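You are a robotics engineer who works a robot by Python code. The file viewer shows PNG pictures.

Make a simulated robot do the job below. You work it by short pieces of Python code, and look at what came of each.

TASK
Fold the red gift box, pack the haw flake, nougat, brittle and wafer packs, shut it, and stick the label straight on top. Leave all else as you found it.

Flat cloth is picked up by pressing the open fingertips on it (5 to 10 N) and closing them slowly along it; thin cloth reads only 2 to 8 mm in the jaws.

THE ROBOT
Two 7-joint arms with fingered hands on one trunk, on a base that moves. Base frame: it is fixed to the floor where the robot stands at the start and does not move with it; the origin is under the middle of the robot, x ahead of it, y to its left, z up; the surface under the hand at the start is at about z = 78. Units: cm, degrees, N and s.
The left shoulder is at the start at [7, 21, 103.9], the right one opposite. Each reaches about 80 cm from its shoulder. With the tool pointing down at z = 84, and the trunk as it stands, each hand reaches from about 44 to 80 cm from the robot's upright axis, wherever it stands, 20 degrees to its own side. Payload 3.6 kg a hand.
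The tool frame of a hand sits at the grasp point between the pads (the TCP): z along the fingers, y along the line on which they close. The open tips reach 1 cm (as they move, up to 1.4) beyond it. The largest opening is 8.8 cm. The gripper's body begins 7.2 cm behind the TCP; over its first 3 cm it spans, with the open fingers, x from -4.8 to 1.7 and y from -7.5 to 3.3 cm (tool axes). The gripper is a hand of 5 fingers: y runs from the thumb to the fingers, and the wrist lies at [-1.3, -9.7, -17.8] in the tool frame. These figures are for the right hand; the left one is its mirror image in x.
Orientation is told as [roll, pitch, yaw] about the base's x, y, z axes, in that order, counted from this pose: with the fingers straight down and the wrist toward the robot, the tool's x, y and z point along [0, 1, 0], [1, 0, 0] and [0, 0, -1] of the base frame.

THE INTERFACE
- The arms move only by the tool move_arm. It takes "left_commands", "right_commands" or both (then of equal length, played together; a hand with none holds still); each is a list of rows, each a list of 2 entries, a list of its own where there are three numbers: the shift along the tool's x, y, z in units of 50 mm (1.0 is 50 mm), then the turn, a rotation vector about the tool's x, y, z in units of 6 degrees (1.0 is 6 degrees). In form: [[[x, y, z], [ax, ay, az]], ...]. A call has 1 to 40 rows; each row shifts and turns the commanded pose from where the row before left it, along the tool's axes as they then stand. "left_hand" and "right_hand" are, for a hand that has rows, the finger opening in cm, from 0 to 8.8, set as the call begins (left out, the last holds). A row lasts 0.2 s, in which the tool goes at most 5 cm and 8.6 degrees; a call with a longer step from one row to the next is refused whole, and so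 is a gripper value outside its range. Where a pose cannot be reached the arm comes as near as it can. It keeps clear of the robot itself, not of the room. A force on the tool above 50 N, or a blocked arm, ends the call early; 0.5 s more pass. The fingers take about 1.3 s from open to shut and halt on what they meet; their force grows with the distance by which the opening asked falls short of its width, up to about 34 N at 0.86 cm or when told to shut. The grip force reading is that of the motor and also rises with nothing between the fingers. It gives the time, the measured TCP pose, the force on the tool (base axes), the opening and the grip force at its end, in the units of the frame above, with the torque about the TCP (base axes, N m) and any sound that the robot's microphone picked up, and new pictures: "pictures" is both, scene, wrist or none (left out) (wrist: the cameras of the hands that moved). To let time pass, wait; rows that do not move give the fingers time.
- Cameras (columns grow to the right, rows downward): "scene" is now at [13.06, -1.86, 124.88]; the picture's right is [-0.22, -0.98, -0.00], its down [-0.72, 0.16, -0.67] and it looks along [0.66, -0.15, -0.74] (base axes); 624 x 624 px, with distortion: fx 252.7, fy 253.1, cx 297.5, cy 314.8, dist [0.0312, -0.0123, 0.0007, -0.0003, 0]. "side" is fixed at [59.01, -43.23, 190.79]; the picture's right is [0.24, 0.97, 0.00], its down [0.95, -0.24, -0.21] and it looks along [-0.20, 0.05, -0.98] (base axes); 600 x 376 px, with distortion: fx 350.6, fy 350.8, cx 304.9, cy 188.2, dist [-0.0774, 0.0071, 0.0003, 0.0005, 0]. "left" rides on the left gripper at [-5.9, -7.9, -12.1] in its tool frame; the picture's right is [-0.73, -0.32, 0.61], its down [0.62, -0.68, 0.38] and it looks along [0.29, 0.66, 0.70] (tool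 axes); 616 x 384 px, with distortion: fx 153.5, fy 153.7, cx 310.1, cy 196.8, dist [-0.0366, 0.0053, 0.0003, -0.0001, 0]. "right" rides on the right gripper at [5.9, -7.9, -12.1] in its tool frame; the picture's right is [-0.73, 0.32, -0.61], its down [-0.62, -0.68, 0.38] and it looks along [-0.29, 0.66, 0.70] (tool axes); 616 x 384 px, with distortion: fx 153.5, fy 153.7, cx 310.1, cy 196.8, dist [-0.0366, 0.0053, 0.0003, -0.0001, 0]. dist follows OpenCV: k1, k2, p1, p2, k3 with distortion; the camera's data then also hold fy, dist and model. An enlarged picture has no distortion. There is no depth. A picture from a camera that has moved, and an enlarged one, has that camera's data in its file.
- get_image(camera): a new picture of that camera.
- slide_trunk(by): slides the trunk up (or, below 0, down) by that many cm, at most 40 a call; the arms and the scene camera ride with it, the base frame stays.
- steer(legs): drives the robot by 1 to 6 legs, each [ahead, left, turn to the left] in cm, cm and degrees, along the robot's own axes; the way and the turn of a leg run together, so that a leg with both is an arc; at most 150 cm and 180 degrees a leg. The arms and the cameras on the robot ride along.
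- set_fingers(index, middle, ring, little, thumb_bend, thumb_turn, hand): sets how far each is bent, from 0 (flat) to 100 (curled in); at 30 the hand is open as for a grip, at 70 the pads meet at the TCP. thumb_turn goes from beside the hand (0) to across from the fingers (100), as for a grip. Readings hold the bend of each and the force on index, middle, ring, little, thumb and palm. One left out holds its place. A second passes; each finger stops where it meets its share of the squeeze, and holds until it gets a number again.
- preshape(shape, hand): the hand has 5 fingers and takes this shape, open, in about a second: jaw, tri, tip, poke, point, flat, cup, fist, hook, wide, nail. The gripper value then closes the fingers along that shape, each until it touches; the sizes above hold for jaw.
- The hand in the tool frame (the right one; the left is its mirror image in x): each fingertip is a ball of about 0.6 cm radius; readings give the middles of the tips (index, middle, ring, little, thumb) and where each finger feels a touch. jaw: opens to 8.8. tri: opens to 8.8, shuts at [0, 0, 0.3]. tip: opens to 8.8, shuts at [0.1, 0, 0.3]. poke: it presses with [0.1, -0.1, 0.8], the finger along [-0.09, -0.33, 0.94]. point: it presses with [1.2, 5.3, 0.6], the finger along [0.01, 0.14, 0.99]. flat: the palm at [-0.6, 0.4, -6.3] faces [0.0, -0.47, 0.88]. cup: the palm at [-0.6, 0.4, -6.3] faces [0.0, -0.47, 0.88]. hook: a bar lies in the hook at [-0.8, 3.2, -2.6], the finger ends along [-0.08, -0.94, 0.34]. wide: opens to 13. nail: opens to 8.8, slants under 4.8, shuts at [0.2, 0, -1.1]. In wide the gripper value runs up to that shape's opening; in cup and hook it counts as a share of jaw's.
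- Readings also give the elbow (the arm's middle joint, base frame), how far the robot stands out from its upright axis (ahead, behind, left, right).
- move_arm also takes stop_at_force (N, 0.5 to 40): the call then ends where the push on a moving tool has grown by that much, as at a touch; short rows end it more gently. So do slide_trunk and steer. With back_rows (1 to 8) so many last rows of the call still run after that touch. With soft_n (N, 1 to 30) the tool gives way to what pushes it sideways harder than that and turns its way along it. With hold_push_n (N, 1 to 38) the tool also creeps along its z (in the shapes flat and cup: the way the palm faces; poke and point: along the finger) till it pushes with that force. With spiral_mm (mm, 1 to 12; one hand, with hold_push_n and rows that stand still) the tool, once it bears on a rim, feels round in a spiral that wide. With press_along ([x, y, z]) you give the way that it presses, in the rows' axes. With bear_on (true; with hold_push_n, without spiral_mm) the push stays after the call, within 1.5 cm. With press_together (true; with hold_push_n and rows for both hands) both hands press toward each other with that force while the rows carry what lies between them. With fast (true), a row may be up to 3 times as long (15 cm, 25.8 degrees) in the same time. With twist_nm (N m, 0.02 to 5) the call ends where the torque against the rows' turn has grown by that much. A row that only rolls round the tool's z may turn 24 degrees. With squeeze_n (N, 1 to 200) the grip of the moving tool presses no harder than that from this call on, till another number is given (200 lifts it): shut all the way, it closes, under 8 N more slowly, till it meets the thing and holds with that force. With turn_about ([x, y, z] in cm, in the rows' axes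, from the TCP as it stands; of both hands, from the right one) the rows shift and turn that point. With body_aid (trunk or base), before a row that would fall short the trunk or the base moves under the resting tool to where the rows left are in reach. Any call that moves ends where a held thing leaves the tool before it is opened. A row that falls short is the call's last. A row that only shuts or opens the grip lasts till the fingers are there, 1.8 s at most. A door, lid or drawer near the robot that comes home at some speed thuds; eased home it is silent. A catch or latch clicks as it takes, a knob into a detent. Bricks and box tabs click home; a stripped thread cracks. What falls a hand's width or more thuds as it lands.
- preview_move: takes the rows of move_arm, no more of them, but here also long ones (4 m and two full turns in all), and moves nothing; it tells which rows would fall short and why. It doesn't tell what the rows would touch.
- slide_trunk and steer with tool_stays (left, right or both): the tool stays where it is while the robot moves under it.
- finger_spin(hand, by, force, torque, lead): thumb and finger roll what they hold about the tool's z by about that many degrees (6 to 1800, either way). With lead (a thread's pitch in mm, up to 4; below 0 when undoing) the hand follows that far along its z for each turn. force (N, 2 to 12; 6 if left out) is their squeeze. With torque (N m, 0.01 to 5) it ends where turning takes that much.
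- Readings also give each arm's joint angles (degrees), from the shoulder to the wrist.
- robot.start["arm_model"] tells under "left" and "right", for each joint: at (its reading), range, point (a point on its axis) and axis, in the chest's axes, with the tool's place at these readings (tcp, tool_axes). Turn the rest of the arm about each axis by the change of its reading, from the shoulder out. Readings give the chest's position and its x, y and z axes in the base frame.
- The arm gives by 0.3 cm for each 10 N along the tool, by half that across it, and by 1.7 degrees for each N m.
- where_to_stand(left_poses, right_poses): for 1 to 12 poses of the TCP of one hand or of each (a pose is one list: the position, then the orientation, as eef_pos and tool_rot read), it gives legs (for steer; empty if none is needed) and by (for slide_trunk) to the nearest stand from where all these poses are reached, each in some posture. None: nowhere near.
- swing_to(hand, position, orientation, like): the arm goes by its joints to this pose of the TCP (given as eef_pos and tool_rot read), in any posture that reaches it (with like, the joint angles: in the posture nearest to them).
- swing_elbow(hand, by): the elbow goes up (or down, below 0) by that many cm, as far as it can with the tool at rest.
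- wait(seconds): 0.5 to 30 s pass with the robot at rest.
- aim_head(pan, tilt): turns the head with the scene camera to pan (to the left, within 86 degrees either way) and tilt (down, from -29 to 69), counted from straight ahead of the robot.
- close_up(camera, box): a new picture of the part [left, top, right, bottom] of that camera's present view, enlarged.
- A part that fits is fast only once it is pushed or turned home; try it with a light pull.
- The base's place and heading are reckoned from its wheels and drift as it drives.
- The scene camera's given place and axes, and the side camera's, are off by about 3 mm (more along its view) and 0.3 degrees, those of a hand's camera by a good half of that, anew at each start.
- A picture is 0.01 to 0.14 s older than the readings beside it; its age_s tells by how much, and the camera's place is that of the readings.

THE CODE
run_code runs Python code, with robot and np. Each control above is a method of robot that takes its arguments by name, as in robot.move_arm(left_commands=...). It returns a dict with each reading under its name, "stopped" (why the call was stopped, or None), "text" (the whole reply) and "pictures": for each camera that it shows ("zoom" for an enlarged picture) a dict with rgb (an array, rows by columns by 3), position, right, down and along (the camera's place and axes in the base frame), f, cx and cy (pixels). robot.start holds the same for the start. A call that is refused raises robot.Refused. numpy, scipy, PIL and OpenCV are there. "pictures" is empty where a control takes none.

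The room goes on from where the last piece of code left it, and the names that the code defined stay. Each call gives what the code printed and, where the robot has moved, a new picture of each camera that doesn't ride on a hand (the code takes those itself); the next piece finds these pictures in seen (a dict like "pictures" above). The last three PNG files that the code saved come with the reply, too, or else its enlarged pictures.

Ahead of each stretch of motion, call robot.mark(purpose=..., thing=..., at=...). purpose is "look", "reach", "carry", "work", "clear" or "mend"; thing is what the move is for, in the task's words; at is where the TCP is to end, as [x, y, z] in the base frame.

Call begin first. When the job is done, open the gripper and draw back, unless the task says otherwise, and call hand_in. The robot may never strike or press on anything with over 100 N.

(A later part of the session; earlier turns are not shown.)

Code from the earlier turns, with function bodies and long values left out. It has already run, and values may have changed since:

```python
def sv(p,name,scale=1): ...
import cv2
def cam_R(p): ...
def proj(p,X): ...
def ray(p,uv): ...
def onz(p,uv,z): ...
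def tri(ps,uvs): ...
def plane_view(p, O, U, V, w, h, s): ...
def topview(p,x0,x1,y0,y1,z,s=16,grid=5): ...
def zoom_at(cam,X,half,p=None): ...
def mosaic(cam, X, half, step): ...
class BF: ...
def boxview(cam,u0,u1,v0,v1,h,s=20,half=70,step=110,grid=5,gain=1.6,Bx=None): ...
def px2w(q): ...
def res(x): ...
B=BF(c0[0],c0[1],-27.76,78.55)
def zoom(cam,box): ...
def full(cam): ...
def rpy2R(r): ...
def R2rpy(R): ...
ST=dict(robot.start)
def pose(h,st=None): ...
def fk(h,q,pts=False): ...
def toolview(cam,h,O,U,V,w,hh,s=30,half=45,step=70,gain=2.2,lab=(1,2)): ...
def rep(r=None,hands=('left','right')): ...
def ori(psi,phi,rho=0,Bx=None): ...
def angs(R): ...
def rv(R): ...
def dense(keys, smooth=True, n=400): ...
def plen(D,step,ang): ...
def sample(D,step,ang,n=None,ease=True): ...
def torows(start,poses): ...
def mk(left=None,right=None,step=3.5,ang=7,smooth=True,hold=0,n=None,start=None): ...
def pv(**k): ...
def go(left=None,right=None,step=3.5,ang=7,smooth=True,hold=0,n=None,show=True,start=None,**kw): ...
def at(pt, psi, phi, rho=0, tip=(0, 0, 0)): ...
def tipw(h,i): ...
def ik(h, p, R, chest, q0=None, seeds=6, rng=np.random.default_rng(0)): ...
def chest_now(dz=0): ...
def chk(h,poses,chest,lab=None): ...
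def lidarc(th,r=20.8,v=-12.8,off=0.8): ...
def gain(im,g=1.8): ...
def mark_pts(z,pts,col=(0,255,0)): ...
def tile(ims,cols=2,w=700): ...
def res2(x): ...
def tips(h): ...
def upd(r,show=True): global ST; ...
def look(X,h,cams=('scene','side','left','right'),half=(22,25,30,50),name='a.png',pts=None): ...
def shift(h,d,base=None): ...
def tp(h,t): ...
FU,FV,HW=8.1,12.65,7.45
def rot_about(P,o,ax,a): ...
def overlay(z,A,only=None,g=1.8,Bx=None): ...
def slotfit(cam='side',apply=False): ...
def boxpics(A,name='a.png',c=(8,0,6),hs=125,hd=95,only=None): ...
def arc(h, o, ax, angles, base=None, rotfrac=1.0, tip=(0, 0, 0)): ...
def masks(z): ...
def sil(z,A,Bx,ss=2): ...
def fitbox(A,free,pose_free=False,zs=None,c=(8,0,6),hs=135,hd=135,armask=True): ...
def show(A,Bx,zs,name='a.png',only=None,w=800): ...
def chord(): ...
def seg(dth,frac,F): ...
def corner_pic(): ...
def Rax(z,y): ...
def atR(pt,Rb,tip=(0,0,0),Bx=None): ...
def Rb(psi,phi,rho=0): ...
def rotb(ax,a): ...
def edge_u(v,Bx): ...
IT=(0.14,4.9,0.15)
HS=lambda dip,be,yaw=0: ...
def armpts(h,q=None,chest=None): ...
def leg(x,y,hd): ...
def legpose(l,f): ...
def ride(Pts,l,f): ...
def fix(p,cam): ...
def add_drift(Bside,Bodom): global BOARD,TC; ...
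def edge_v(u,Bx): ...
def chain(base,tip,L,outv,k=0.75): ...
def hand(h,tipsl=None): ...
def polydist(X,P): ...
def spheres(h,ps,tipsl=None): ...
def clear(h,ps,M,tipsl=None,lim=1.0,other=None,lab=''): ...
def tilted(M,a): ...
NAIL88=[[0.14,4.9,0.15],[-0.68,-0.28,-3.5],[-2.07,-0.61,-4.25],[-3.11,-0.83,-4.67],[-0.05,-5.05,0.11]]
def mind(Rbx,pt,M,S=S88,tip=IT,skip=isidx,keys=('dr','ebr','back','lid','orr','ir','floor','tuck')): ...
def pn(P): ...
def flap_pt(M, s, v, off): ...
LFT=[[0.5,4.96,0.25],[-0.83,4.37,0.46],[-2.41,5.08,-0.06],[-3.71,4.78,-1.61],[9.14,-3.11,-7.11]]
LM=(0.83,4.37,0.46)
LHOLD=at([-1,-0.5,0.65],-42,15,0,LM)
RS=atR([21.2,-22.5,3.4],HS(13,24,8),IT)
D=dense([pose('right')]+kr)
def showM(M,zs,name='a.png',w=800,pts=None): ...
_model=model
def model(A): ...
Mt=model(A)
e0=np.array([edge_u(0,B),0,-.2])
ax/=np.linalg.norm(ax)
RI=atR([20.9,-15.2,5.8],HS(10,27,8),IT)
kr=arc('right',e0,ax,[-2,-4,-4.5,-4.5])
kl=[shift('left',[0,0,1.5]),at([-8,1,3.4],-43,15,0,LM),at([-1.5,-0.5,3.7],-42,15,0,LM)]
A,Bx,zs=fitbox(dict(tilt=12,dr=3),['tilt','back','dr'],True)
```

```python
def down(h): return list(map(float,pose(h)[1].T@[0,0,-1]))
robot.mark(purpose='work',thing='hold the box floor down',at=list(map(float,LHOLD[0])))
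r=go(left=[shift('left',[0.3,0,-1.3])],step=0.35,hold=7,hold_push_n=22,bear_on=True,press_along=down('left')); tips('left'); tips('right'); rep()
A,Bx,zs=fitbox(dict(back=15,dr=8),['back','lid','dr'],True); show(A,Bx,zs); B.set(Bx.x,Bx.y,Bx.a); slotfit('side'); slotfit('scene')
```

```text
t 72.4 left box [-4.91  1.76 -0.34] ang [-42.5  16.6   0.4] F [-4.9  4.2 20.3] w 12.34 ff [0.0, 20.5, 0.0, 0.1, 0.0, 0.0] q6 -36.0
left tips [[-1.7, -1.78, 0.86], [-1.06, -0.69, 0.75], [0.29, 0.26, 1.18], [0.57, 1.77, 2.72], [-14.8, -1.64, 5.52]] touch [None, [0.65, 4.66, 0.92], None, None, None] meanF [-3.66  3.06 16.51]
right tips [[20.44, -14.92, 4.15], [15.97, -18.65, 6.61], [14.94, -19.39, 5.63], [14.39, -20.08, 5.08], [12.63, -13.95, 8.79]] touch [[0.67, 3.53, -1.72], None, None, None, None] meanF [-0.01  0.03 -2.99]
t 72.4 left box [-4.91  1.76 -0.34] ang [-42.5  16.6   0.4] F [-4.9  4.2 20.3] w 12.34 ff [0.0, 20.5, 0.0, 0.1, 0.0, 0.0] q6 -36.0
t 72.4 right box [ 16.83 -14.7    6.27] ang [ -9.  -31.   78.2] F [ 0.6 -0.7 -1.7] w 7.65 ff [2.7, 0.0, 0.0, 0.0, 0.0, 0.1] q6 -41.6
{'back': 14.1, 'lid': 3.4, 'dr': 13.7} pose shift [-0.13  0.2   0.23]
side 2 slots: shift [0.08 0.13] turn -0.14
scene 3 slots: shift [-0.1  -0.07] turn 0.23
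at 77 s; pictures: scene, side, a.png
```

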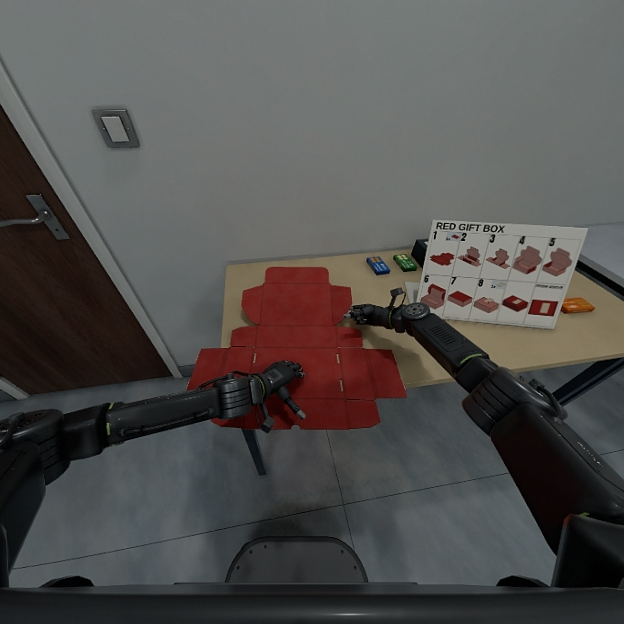

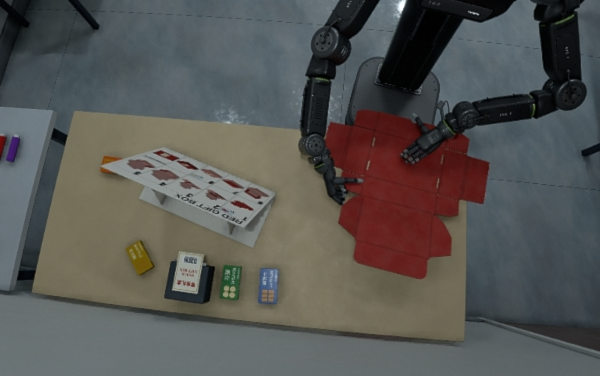

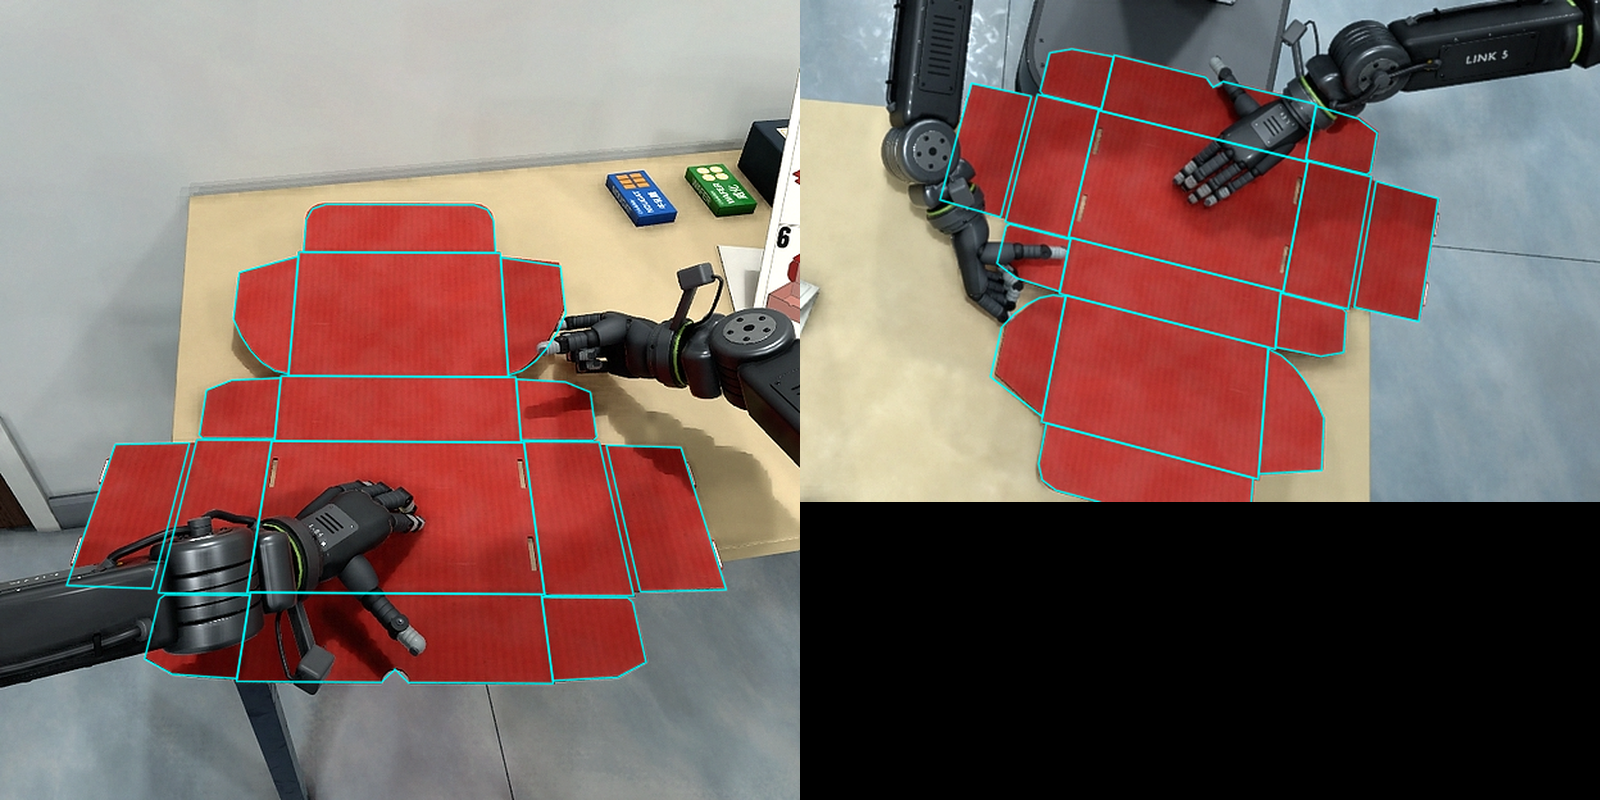

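```python
ITn=tuple(ST['right_fingertips'][0]); print(ITn, tp('right',ST['right_touch'][0]))
print(flap_pt(model(dict(back=14.1,lid=3.4,dr=13.7)),5.6,-14.8,0.95),B.b(tipw('right',0)))
def backpose(th,lid=4,dr=15):
    be=np.interp(th,[14,35,60,90,115],[28,18,8,0,-5]); dip=np.interp(th,[14,35,60,90],[11,14,18,20]); yw=np.interp(th,[14,60,90],[9,8,5])
    return atR(flap_pt(model(dict(back=th,lid=lid,dr=dr)),5.7,-14.6,0.95),HS(dip,be,yw),ITn)
ks=[backpose(t) for t in np.arange(20,61,8)]
robot.mark(purpose='work',thing='fold up the back wall',at=list(map(float,ks[-1][0])))
r=go(right=ks,step=1.2,ang=4,hold=3); tips('right'); rep()
def mom(h,o,ax,i=0):
    F=-(np.array(ST[h+'_mean force'])@B.R); c=tp(h,ST[h+'_touch'][i]); print('contact',c,'F on box',F,'moment Ncm',np.cross(c-o,F)@np.array(ax))
mom('right',[FU,0,0],[0,-1,0])
A,Bx,zs=fitbox(dict(back=60,lid=4,dr=15),['back','lid','dr'],True); show(A,Bx,zs)
```

```text
(0.11, 4.18, 0.33) [ 20.15 -17.07   5.32]
[ 20.72 -14.93   3.34] [ 20.51 -15.21   4.15]
t 80.3 right box [ 10.2  -14.43  12.  ] ang [-7.9 -8.  72.1] F [ 2.6 -2.8 -1.7] w 7.57 ff [3.8, 0.0, 0.0, 0.0, 0.0, 0.1] q6 -18.2
right tips [[14.3, -14.61, 11.31], [9.37, -18.34, 12.65], [8.79, -19.3, 11.49], [8.51, -20.11, 10.9], [5.35, -13.68, 12.64]] touch [[0.1, 3.79, 0.53], None, None, None, None] meanF [ 1.86 -3.02 -2.09]
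t 80.3 left box [-4.74  1.54 -0.39] ang [-42.7  16.8   0.4] F [-5.9  5.2 21.5] w 12.34 ff [0.0, 21.6, 0.1, 0.0, 0.0, 0.1] q6 -35.6
t 80.3 right box [ 10.2  -14.43  12.  ] ang [-7.9 -8.  72.1] F [ 2.6 -2.8 -1.7] w 7.57 ff [3.8, 0.0, 0.0, 0.0, 0.0, 0.1] q6 -18.2
contact [ 13.98 -14.42  11.41] F on box [-1.86  3.02  2.09] moment Ncm 33.443163813050404
{'back': 56.0, 'lid': 3.8, 'dr': 21.0} pose shift [0.03 0.01 0.05]
at 81 s; pictures: scene, side, a.png
```

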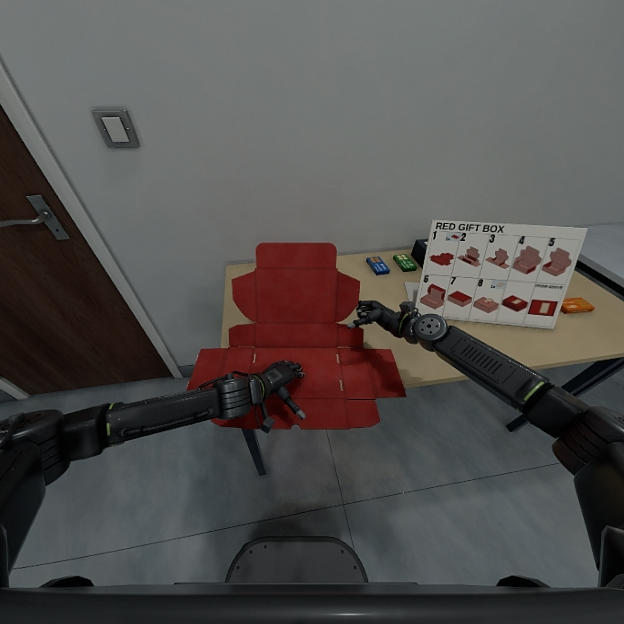

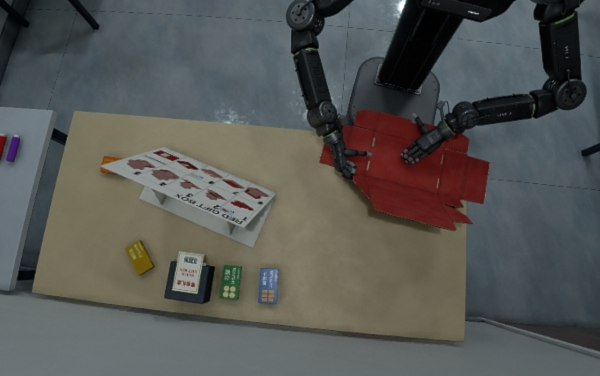

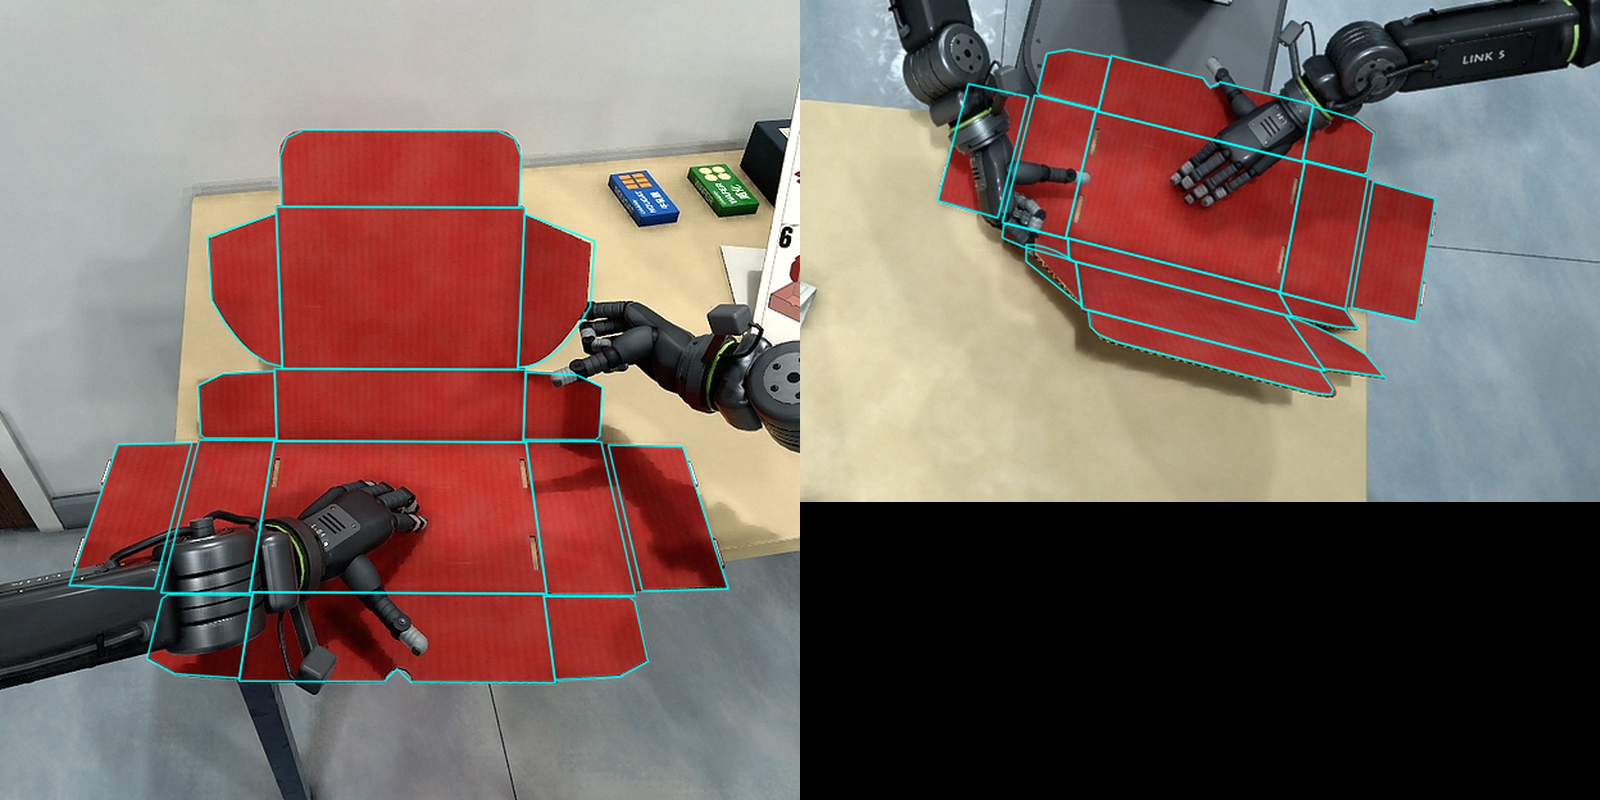

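```python
def backpose(th,lid=4,dr=19,v=-14.9):
    be=np.interp(th,[14,35,60,90,115],[28,18,8,0,-5]); dip=np.interp(th,[14,35,60,90],[11,14,18,20]); yw=np.interp(th,[14,60,90],[9,8,5])
    return atR(flap_pt(model(dict(back=th,lid=lid,dr=dr)),5.7,v,0.45),HS(dip,be,yw),tuple(ST['right_fingertips'][0]))
print(flap_pt(model(A),5.7,-14.7,0.45),B.b(tipw('right',0)))
ks=[backpose(t) for t in np.linspace(64,100,6)]
robot.mark(purpose='work',thing='fold the back wall past upright',at=list(map(float,ks[-1][0])))
r=go(right=ks,step=1.2,ang=4,hold=3); tips('right'); mom('right',[FU,0,0],[0,-1,0])
A1,Bx,zs=fitbox(dict(back=100,lid=4,dr=20),['back','lid','dr'],False,c=(4,0,10)); show(A1,Bx,zs)
```

```text
[ 14.53 -14.66  11.45] [ 14.3  -14.61  11.31]
t 83.6 right box [  0.81 -15.02  12.93] ang [-4.9  1.9 70. ] F [ 1.4 -1.2 -0.7] w 7.56 ff [1.6, 1.6, 0.0, 0.0, 0.1, 0.1] q6 -9.2
right tips [[5.02, -14.97, 12.93], [0.21, -18.81, 13.62], [-0.25, -19.98, 12.49], [-0.39, -20.83, 11.91], [-4.11, -14.52, 12.72]] touch [[0.01, 3.81, 0.59], [-0.51, 2.6, -2.13], None, None, None] meanF [ 1.63 -1.82 -0.97]
contact [  4.66 -14.79  12.86] F on box [-1.63  1.82  0.97] moment Ncm 17.593451567840575
{'back': 97.9, 'lid': 4.8, 'dr': 26.3} pose shift
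at 84 s; pictures: scene, side, a.png
```

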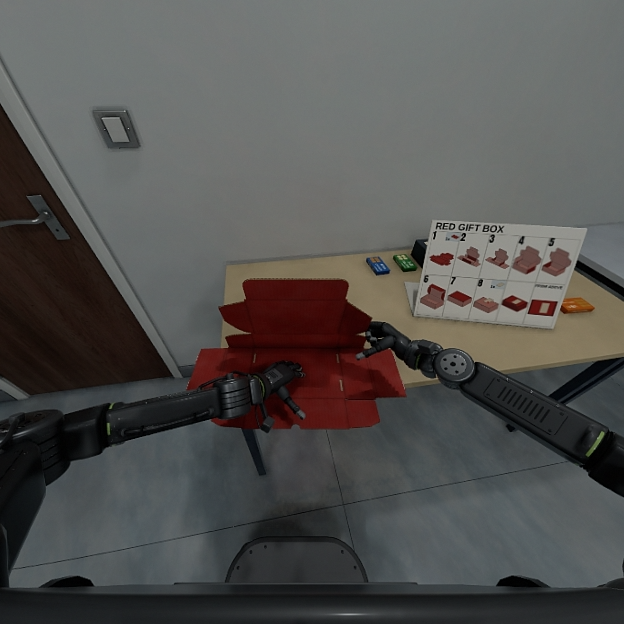

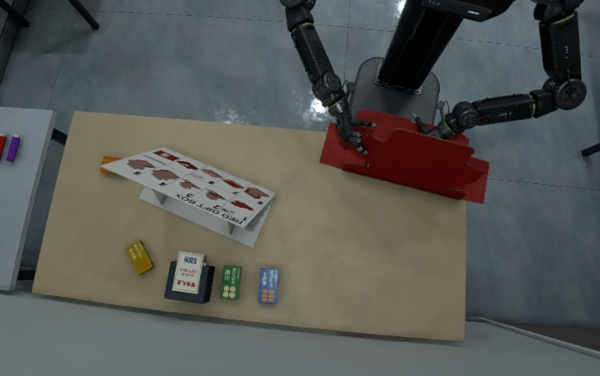

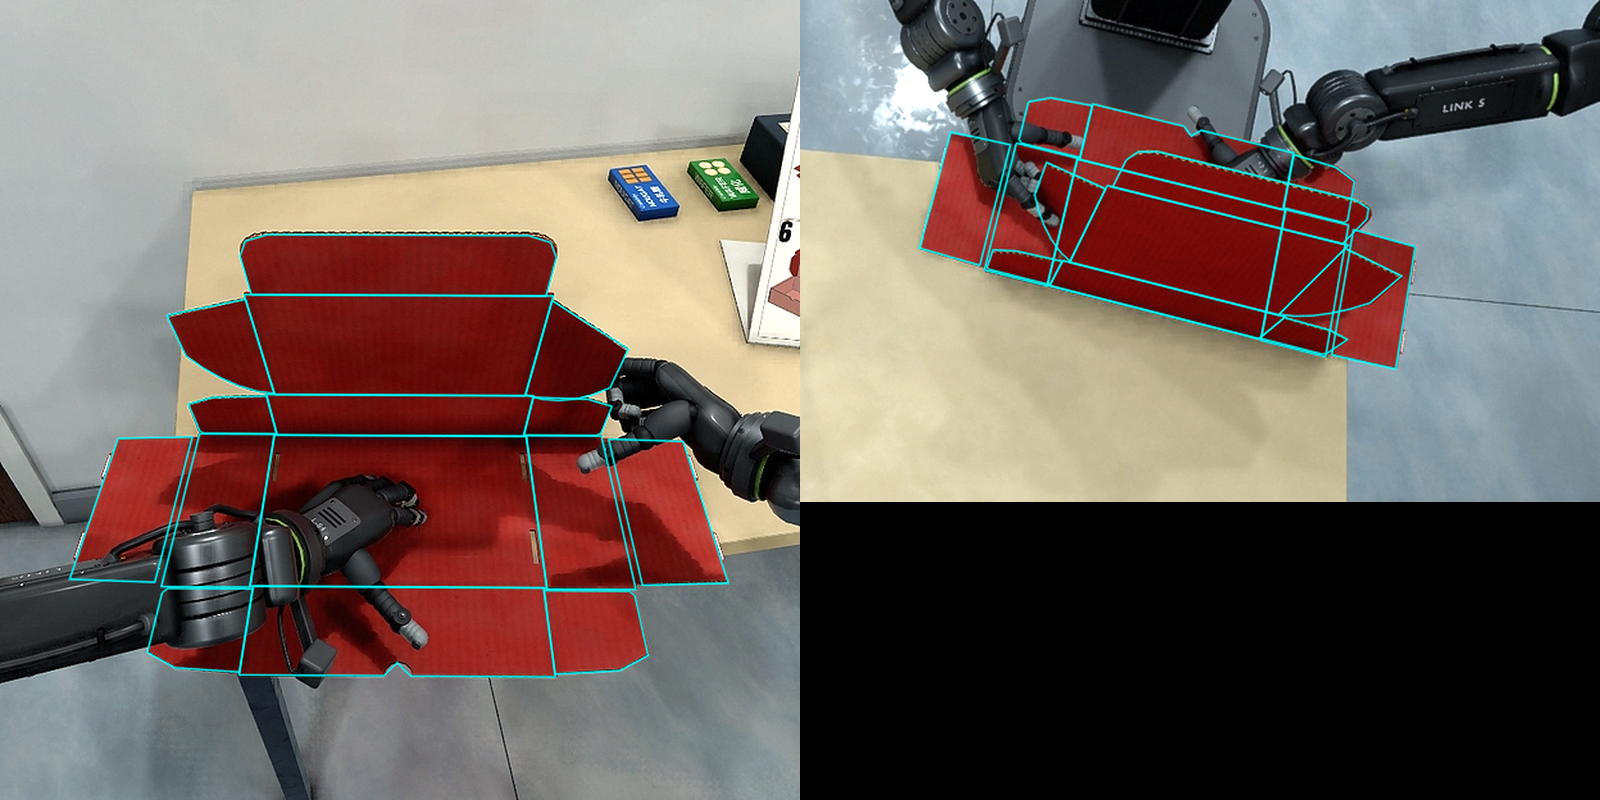

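```python
ks=[backpose(t,v=-15.1) for t in np.linspace(94,78,3)]
r=go(right=ks,step=1.2,ang=4,hold=3); tips('right')
A,Bx,zs=fitbox(dict(back=86,lid=2,dr=15),['back','lid','dr'],False,c=(4,0,10)); show(A,Bx,zs)
```

```text
t 87.9 right box [  5.51 -14.82  13.3 ] ang [-6.  -3.1 70.7] F [-0.1 -1.3  0.5] w 7.49 ff [0.9, 0.8, 0.0, 0.0, 0.1, 0.1] q6 -12.7
right tips [[9.47, -14.85, 12.99], [4.73, -18.67, 14.05], [4.32, -19.76, 12.85], [4.11, -20.59, 12.28], [0.6, -14.23, 13.52]] touch [[0.14, 3.39, 0.53], [-0.53, 2.66, -2.08], None, None, None] meanF [ 0.77 -1.71  0.15]
{'back': 80.3, 'lid': 4.3, 'dr': 23.5} pose shift
at 89 s; pictures: scene, side, a.png
```

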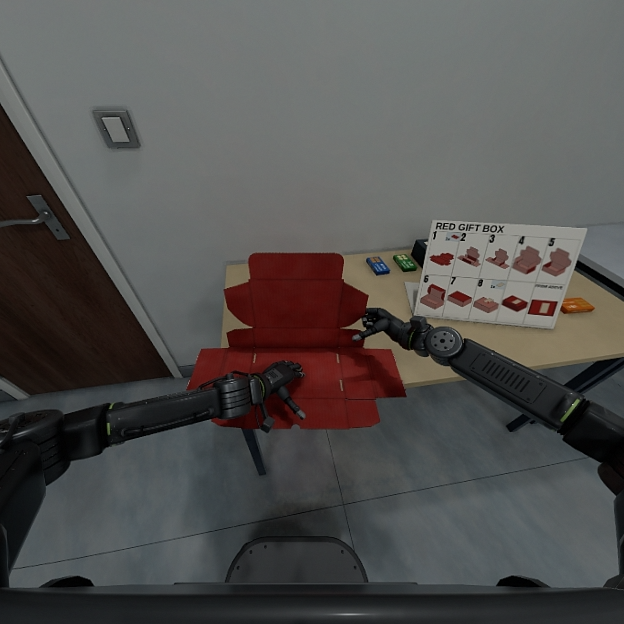

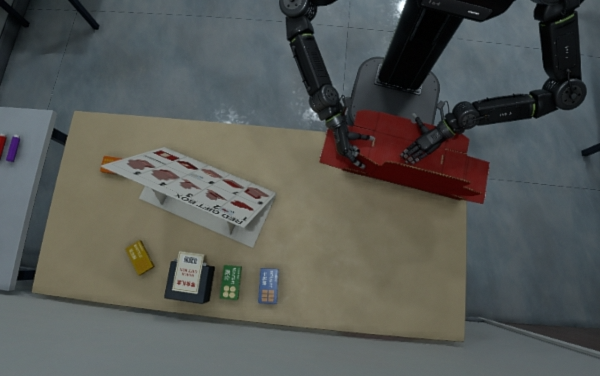

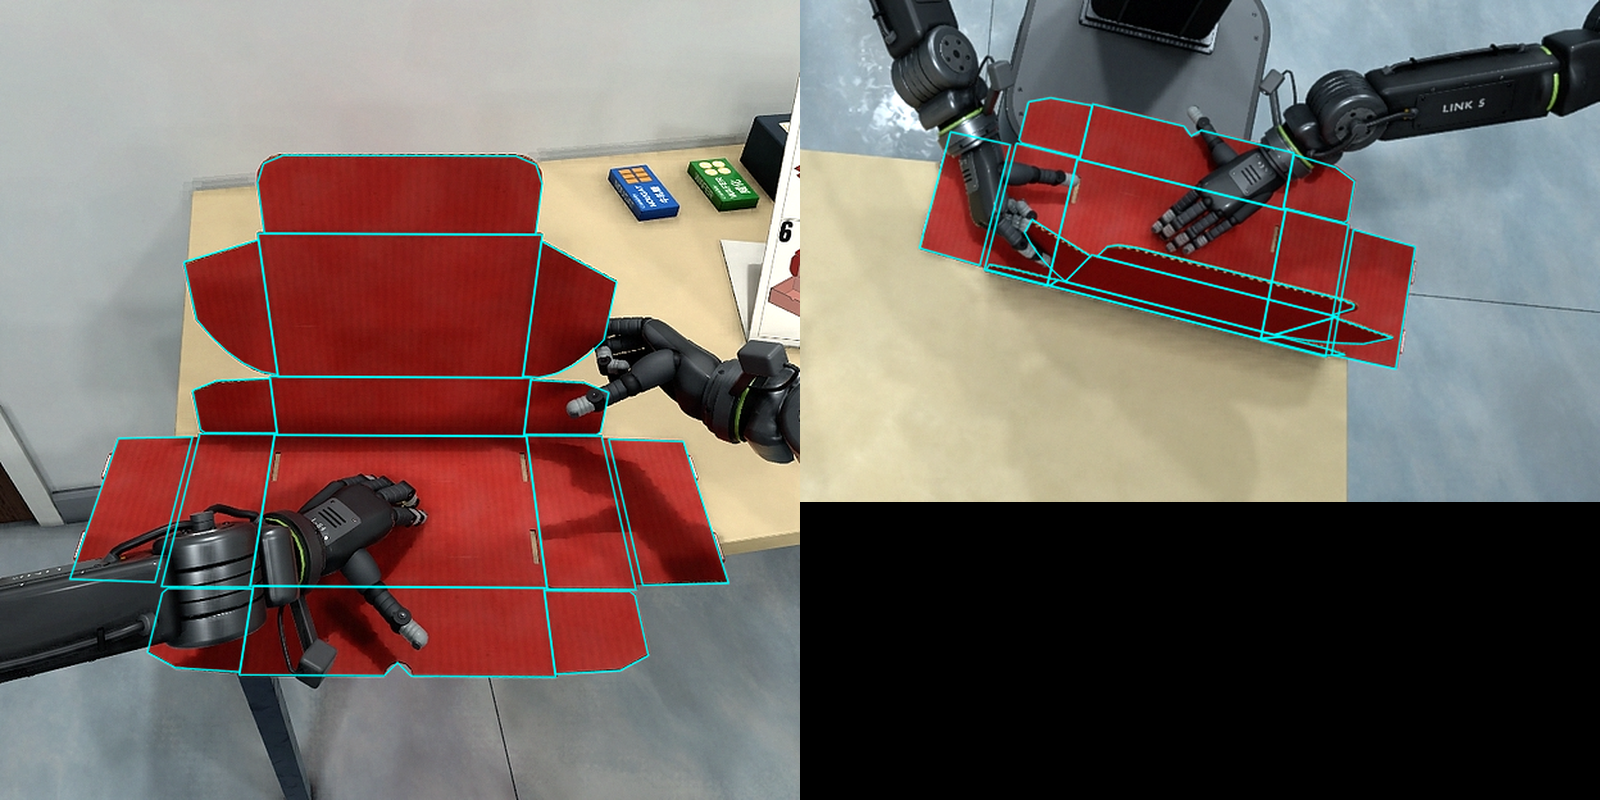

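```python
def backpose(th,lid=4,dr=23,v=-15.3,s=5.8):
    be=np.interp(th,[14,35,60,90,120],[28,18,8,0,-15]); dip=np.interp(th,[14,35,60,90],[11,14,18,20]); yw=np.interp(th,[14,60,90],[9,8,5])
    return atR(flap_pt(model(dict(back=th,lid=lid,dr=dr)),s,v,0.45),HS(dip,be,yw),tuple(ST['right_fingertips'][0]))
clear('left',pose('left'),model(dict(back=122,lid=6,dr=25)),lim=2); clear('right',backpose(122),model(dict(back=122,lid=4,dr=23)),lim=1,other=spheres('left',pose('left'))[:2])
ks=[backpose(t) for t in np.linspace(86,122,6)]
robot.mark(purpose='work',thing='overfold the back wall',at=list(map(float,ks[-1][0])))
r=go(right=ks,step=1.3,ang=4,hold=3); tips('right'); mom('right',[FU,0,0],[0,-1,0])
A1,Bx,zs=fitbox(dict(back=120,lid=4,dr=25),['back','lid','dr'],False,c=(4,0,10))
ks=[backpose(t,v=-15.3-0.03*(122-t),dr=20) for t in np.linspace(114,80,5)]
r=go(right=ks,step=1.5,ang=4,hold=3); tips('right')
A,Bx,zs=fitbox(dict(back=88,lid=2,dr=15),['back','lid','dr'],False,c=(4,0,10)); show(A,Bx,zs)
```

```text
middle3-floor -0.2, index3-floor -0.2, middle3-table 0.1, ring3-floor 0.2, index3-table 0.2, ring3-table 0.5, middle2-floor 0.9, index2-floor 0.9, ring2-floor 1.2
 index3-dr -0.4, middle1-dr -0.4, middle2-dr -0.4, index2-dr 0.3
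t 91.4 right box [ -4.07 -15.16   9.32] ang [-5.5 15.  70. ] F [ 1.7 -0.7  0.2] w 7.67 ff [2.2, 1.1, 0.1, 0.0, 0.0, 0.1] q6 -17.3
right tips [[0.15, -15.19, 10.34], [-4.88, -18.99, 9.91], [-5.06, -20.13, 8.75], [-5.08, -20.99, 8.17], [-8.81, -14.63, 7.99]] touch [[0.04, 4.03, 0.48], [-0.37, 2.71, -2.2], None, None, None] meanF [ 2.32 -1.17 -0.43]
contact [ -0.12 -15.08  10.24] F on box [-2.32  1.17  0.43] moment Ncm 20.189578486594094
{'back': 120.7, 'lid': 6.0, 'dr': 30.1} pose shift 
t 95.9 right box [  4.65 -16.44  13.47] ang [-5.8 -2.6 70.8] F [ 1.5 -0.4  1.1] w 7.65 ff [0.8, 0.1, 0.1, 0.1, 0.0, 0.0] q6 -15.8
right tips [[8.75, -16.42, 13.13], [3.94, -20.41, 14.05], [3.48, -21.38, 13.01], [3.28, -22.21, 12.43], [-0.26, -15.86, 13.65]] touch [[0.06, 3.56, 0.49], None, None, None, None] meanF [0.72 0.13 0.12]
{'back': 83.0, 'lid': 3.1, 'dr': 19.0} pose shift
at 96 s; pictures: scene, side, a.png
```

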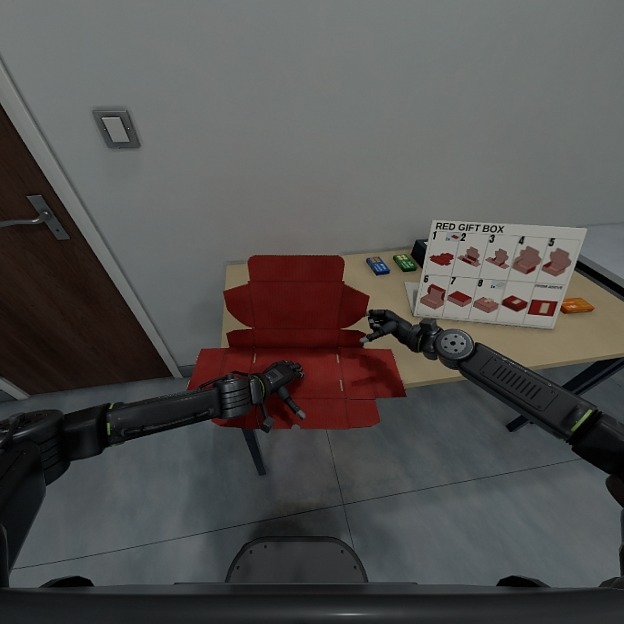

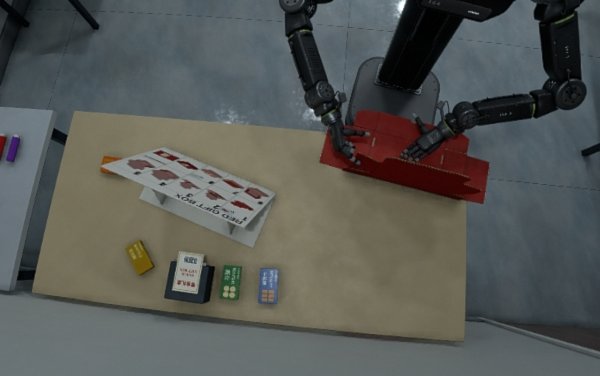

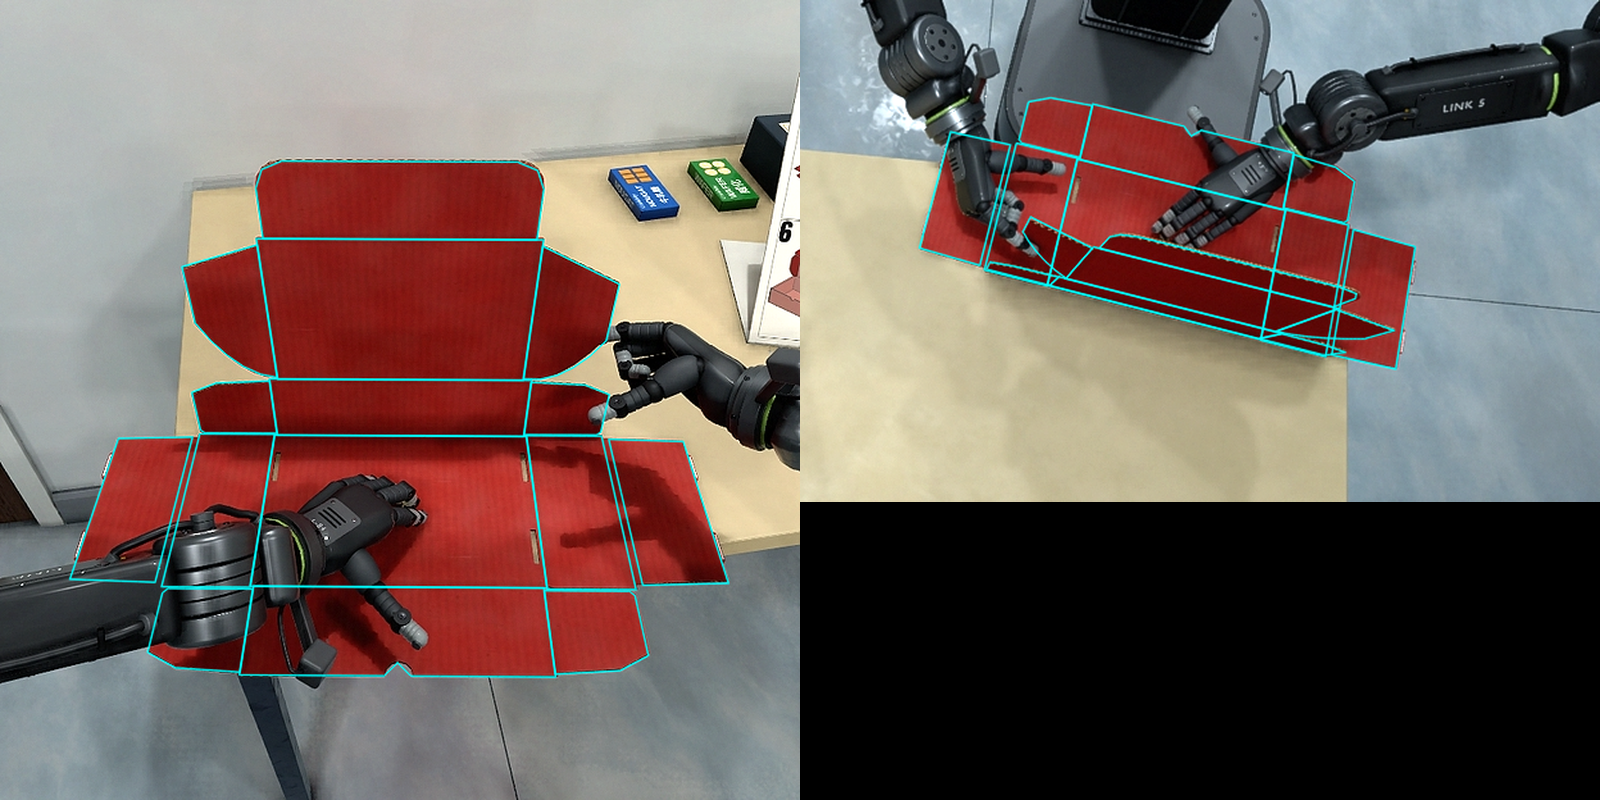

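```python
ks=[backpose(t,v=-15.6,dr=15,lid=2) for t in np.linspace(74,48,4)]
robot.mark(purpose='work',thing='let the back wall spring back',at=list(map(float,ks[-1][0])))
r=go(right=ks,step=1.5,ang=4,hold=4); tips('right'); print(ST['right_finger forces'])
A,Bx,zs=fitbox(dict(back=58,lid=2,dr=15),['back','lid','dr'],False,c=(8,0,8)); show(A,Bx,zs)
```

```text
t 98.8 right box [ 12.31 -15.43  11.43] ang [ -7.9 -12.7  73.6] F [0.5 0.4 0.1] w 8.32 ff [0.1, 0.2, 0.0, 0.0, 0.1, 0.0] q6 -25.4
right tips [[17.11, -15.83, 10.29], [11.51, -19.41, 11.86], [10.84, -20.28, 10.85], [10.51, -21.06, 10.26], [7.53, -14.69, 12.47]] touch None meanF [-0.02 -0.05 -0.13]
[0.1, 0.2, 0.0, 0.0, 0.1, 0.0]
{'back': 51.4, 'lid': 3.0, 'dr': 15.9} pose shift
at 99 s; pictures: scene, side, a.png
```

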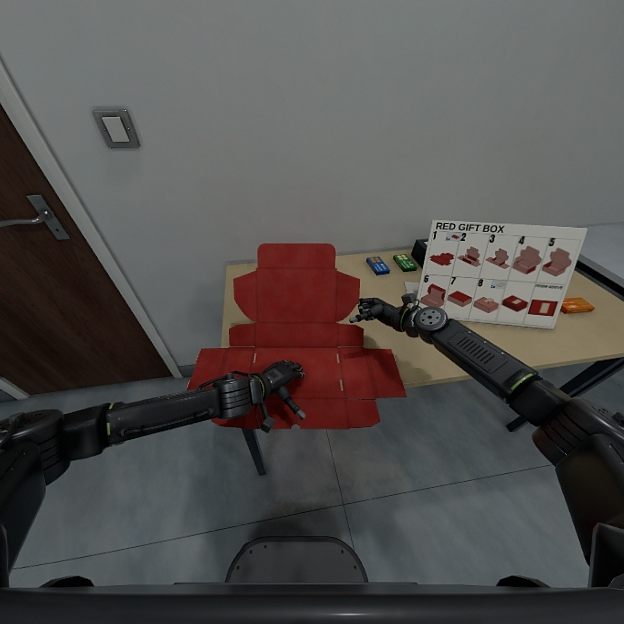

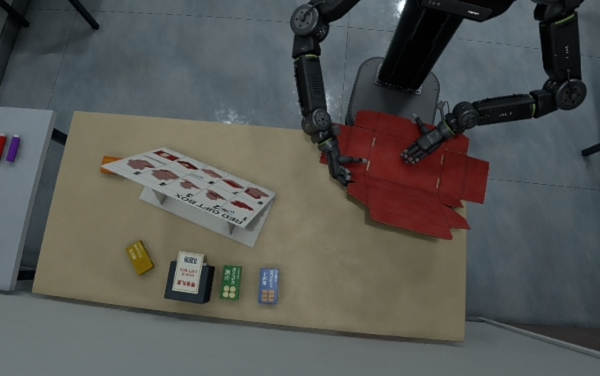

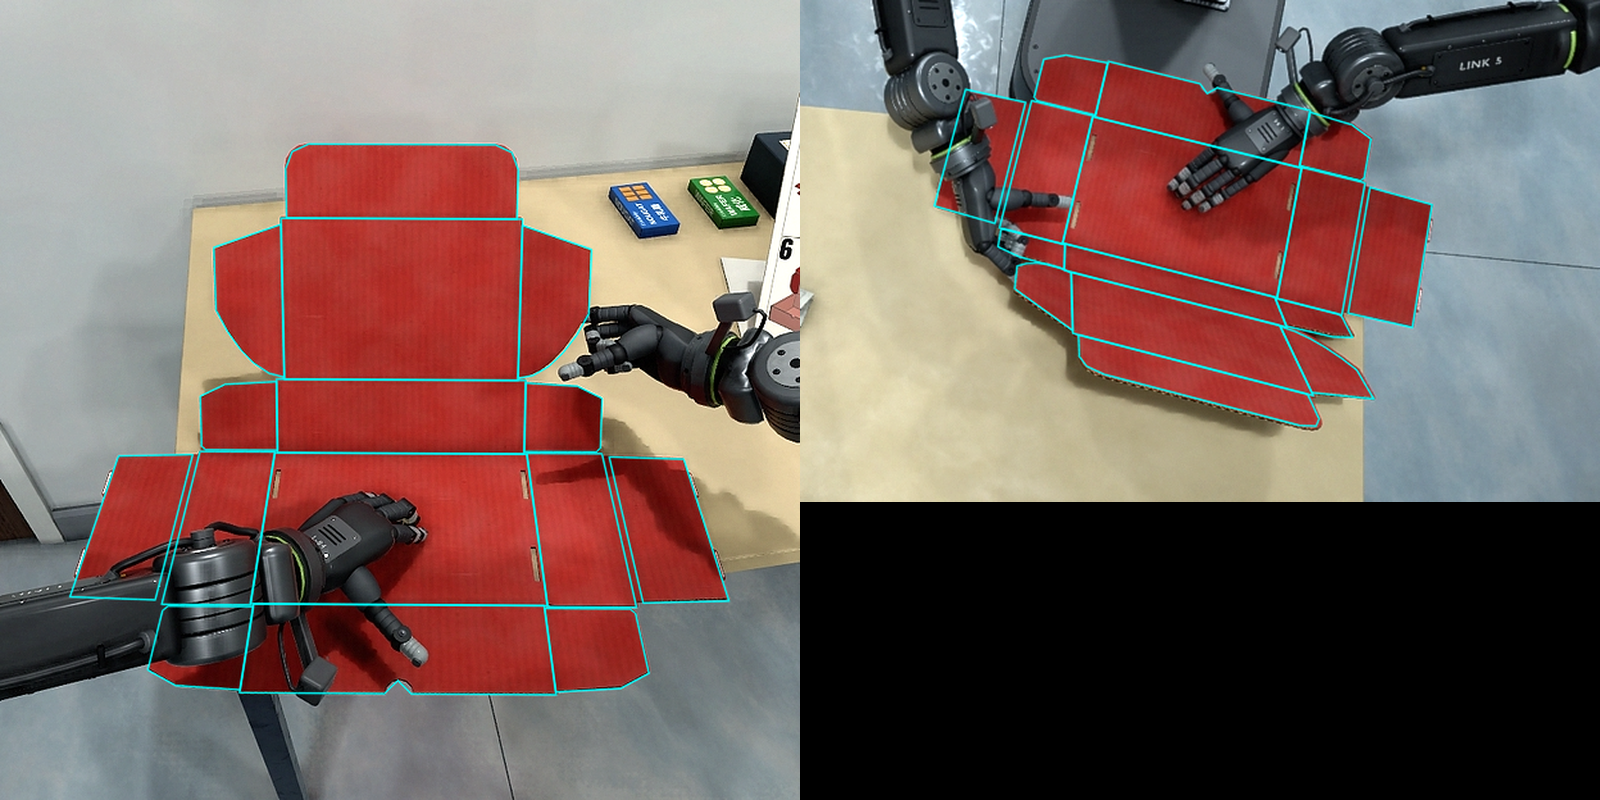

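```python
RFT=[[0.14,4.7,0.2],[-0.68,-0.28,-3.5],[-2.07,-0.61,-4.25],[-3.11,-0.83,-4.67],[9.14,-3.11,-7.11]]
LH2=at([-2.2,18.8,0.7],-75,22,0,LM)
print('left ik',ik('left',*LH2,chest_now(),ST['left_joint angles'],2)[1:])
for th in(60,90,120,150,165,178): clear('left',LH2,{k:v for k,v in model(dict(back=th,lid=min(5,178-th))).items() if k in('dl','ebl','lid','tuck','back')},lim=1.5,lab='L %d'%th)
def backpose(th,lid=6,dr=22,v=-16.2,s=11.0,tip=None):
    be=np.interp(th,[50,90,120,150,178],[10,0,-12,-10,0]); dip=np.interp(th,[50,130,160,178],[15,15,22,32]); yw=np.interp(th,[50,90,178],[8,3,5])
    return atR(flap_pt(model(dict(back=th,lid=lid,dr=dr)),s,v,0.6),HS(dip,be,yw),tip or tuple(ST['right_fingertips'][0]))
q=ST['right_joint angles']
for th,lid,dr in((51,3,16),(70,4,18),(90,5,20),(120,6,22),(145,7,22),(162,7,20),(170,5,10),(176,2,2)):
    ps=backpose(th,lid,dr,tip=RFT[0]); q,e,m=ik('right',*ps,chest_now(),q,1)
    clear('right',ps,model(dict(back=th,lid=lid,dr=dr)),RFT,lim=0.7,lab='R %d ik %.1f %.0f tip %s:'%(th,e,m,tp2 if False else B.b(ps[0]+ps[1]@RFT[0]).round(1)))
```

```text
left ik (np.float64(0.006698037191802571), np.float64(38.10112510282553))
L 60 middle3-table 0.6, index3-table 0.6, ring3-table 1.0
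L 90 middle3-table 0.6, index3-table 0.6, ring3-table 1.0
L 120 middle3-table 0.6, index3-table 0.6, ring3-table 1.0
L 150 middle3-table 0.6, index3-table 0.6, ring3-table 1.0
L 165 index2-dl 0.5, index3-dl 0.5, middle3-table 0.6, index3-table 0.6, ring3-table 1.0, index1-dl 1.1, middle2-dl 1.4, middle3-dl 1.4
L 178 middle3-table 0.6, index3-dl 0.6, index3-table 0.6, ring3-table 1.0, index2-dl 1.4
R 51 ik 0.0 44 tip [ 18.7 -16.2  15.1]: index2-dr -0.2, index3-dr -0.2, index1-dr 0.2, middle1-dr 0.6, middle2-dr 0.6
R 70 ik 0.0 43 tip [ 12.9 -16.2  17.8]: index3-dr -0.2, index2-dr 0.1, index1-dr 0.4
R 90 ik 0.0 40 tip [  6.1 -16.1  18.3]: index3-dr -0.2, index2-dr 0.3
R 120 ik 0.0 29 tip [ -3.  -16.1  14.7]: index3-dr -0.2, index2-dr 0.4, middle1-dr 0.6, middle2-dr 0.6
R 145 ik 0.0 28 tip [ -8.3 -16.1   8.4]: index3-dr -0.2, middle1-dr 0.1, middle2-dr 0.1, index2-dr 0.6
R 162 ik 0.0 30 tip [-10.  -16.1   3.4]: index3-dr -0.2, middle1-dr 0.4, middle2-dr 0.4, index2-dr 0.6
R 170 ik 0.0 29 tip [-10.2 -16.2   2. ]: index3-dr -0.2, ring1-efr 0.4, ring2-efr 0.4, little1-efr 0.4, little2-efr 0.4, middle1-dr 0.6, middle2-dr 0.6, index2-dr 0.6
R 176 ik 0.0 27 tip [-10.3 -16.2   1.3]: index3-dr -0.2, ring1-efr 0.1, ring2-efr 0.1, little1-efr 0.3, little2-efr 0.3, index2-dr 0.5, index3-efr 0.5, middle1-dr 0.6, middle2-dr 0.6
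at 99 s; pictures: none, as the robot has not moved
```

```python
robot.mark(purpose='reach',thing='red gift box: new hold on the side panel, finger behind the lid',at=list(map(float,backpose(47,3,16,tip=RFT[0])[0])))
r=upd(robot.set_fingers(thumb_turn=0,thumb_bend=20,middle=100,ring=100,little=100,hand='right'),False)
LH2=at([-1.8,18.9,1.3],-80,22,0,LM)
kl=[shift('left',[0,0.5,2.2]),at([-2,15,2.8],-70,20,0,LM),LH2]
kr=[backpose(46,3,16,v=-16.6,s=8.5,tip=RFT[0]),backpose(47,3,16,v=-16.3,tip=RFT[0])]
r=go(left=kl,right=kr,step=3,ang=6)
robot.mark(purpose='work',thing='hold the box down',at=list(map(float,LH2[0])))
r=go(left=[shift('left',[0,0,-0.4])],hold=7,hold_push_n=26,bear_on=True,press_along=down('left')); tips('left'); tips('right'); print(ST['right_fingertips'],ST['right_bend'],ST['left_finger forces'])
A,Bx,zs=fitbox(dict(back=51,lid=3,dr=15),['back','dr'],True,c=(8,0,8)); show(A,Bx,zs)
```

```text
t 103.6 left box [-3.31 22.84 -0.49] ang [-79.1  20.8  -1.7] F [-0.3 -0.4  2.5] w 12.34 ff [0.0, 2.6, 0.0, 0.0, 0.1, 0.0] q6 47.3
t 103.6 right box [ 15.32 -15.96  15.13] ang [ -8.1 -10.3  75. ] F [-0.6 -0.3  0.5] w 12.64 ff [0.0, 0.0, 0.1, 0.0, 0.0, 0.0] q6 -28.1
t 105.7 left box [-3.39 23.06 -1.35] ang [-79.1  23.   -1.1] F [-0.9  7.7 21.7] w 12.39 ff [1.2, 21.0, 0.1, 0.0, 0.0, 0.1] q6 50.0
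left tips [[-2.97, 18.27, 0.39], [-1.75, 18.46, 0.46], [-0.15, 18.92, 0.65], [0.99, 20.12, 2.05], [-13.31, 26.96, 4.14]] touch [[-0.47, 4.92, 0.66], [0.88, 5.4, 0.79], None, None, None] meanF [-1.63  6.61 19.16]
right tips [[19.98, -16.29, 14.25], [13.92, -20.57, 15.72], [13.42, -21.28, 14.72], [13.26, -21.87, 13.76], [13.36, -20.18, 26.17]] touch None meanF [0.11 0.03 0.  ]
[[0.02, 4.94, 0.27], [-0.82, -0.63, -4.78], [-2.04, -0.84, -5.25], [-3.12, -0.75, -5.59], [9.09, -3.08, -7.12]] [30.0, 100.0, 100.0, 100.0, 17.0, 1.0] [1.2, 21.0, 0.1, 0.0, 0.0, 0.1]
{'back': 51.1, 'dr': 15.5} pose shift [ 0.06 -0.23  0.34]
at 106 s; pictures: scene, side, a.png
```

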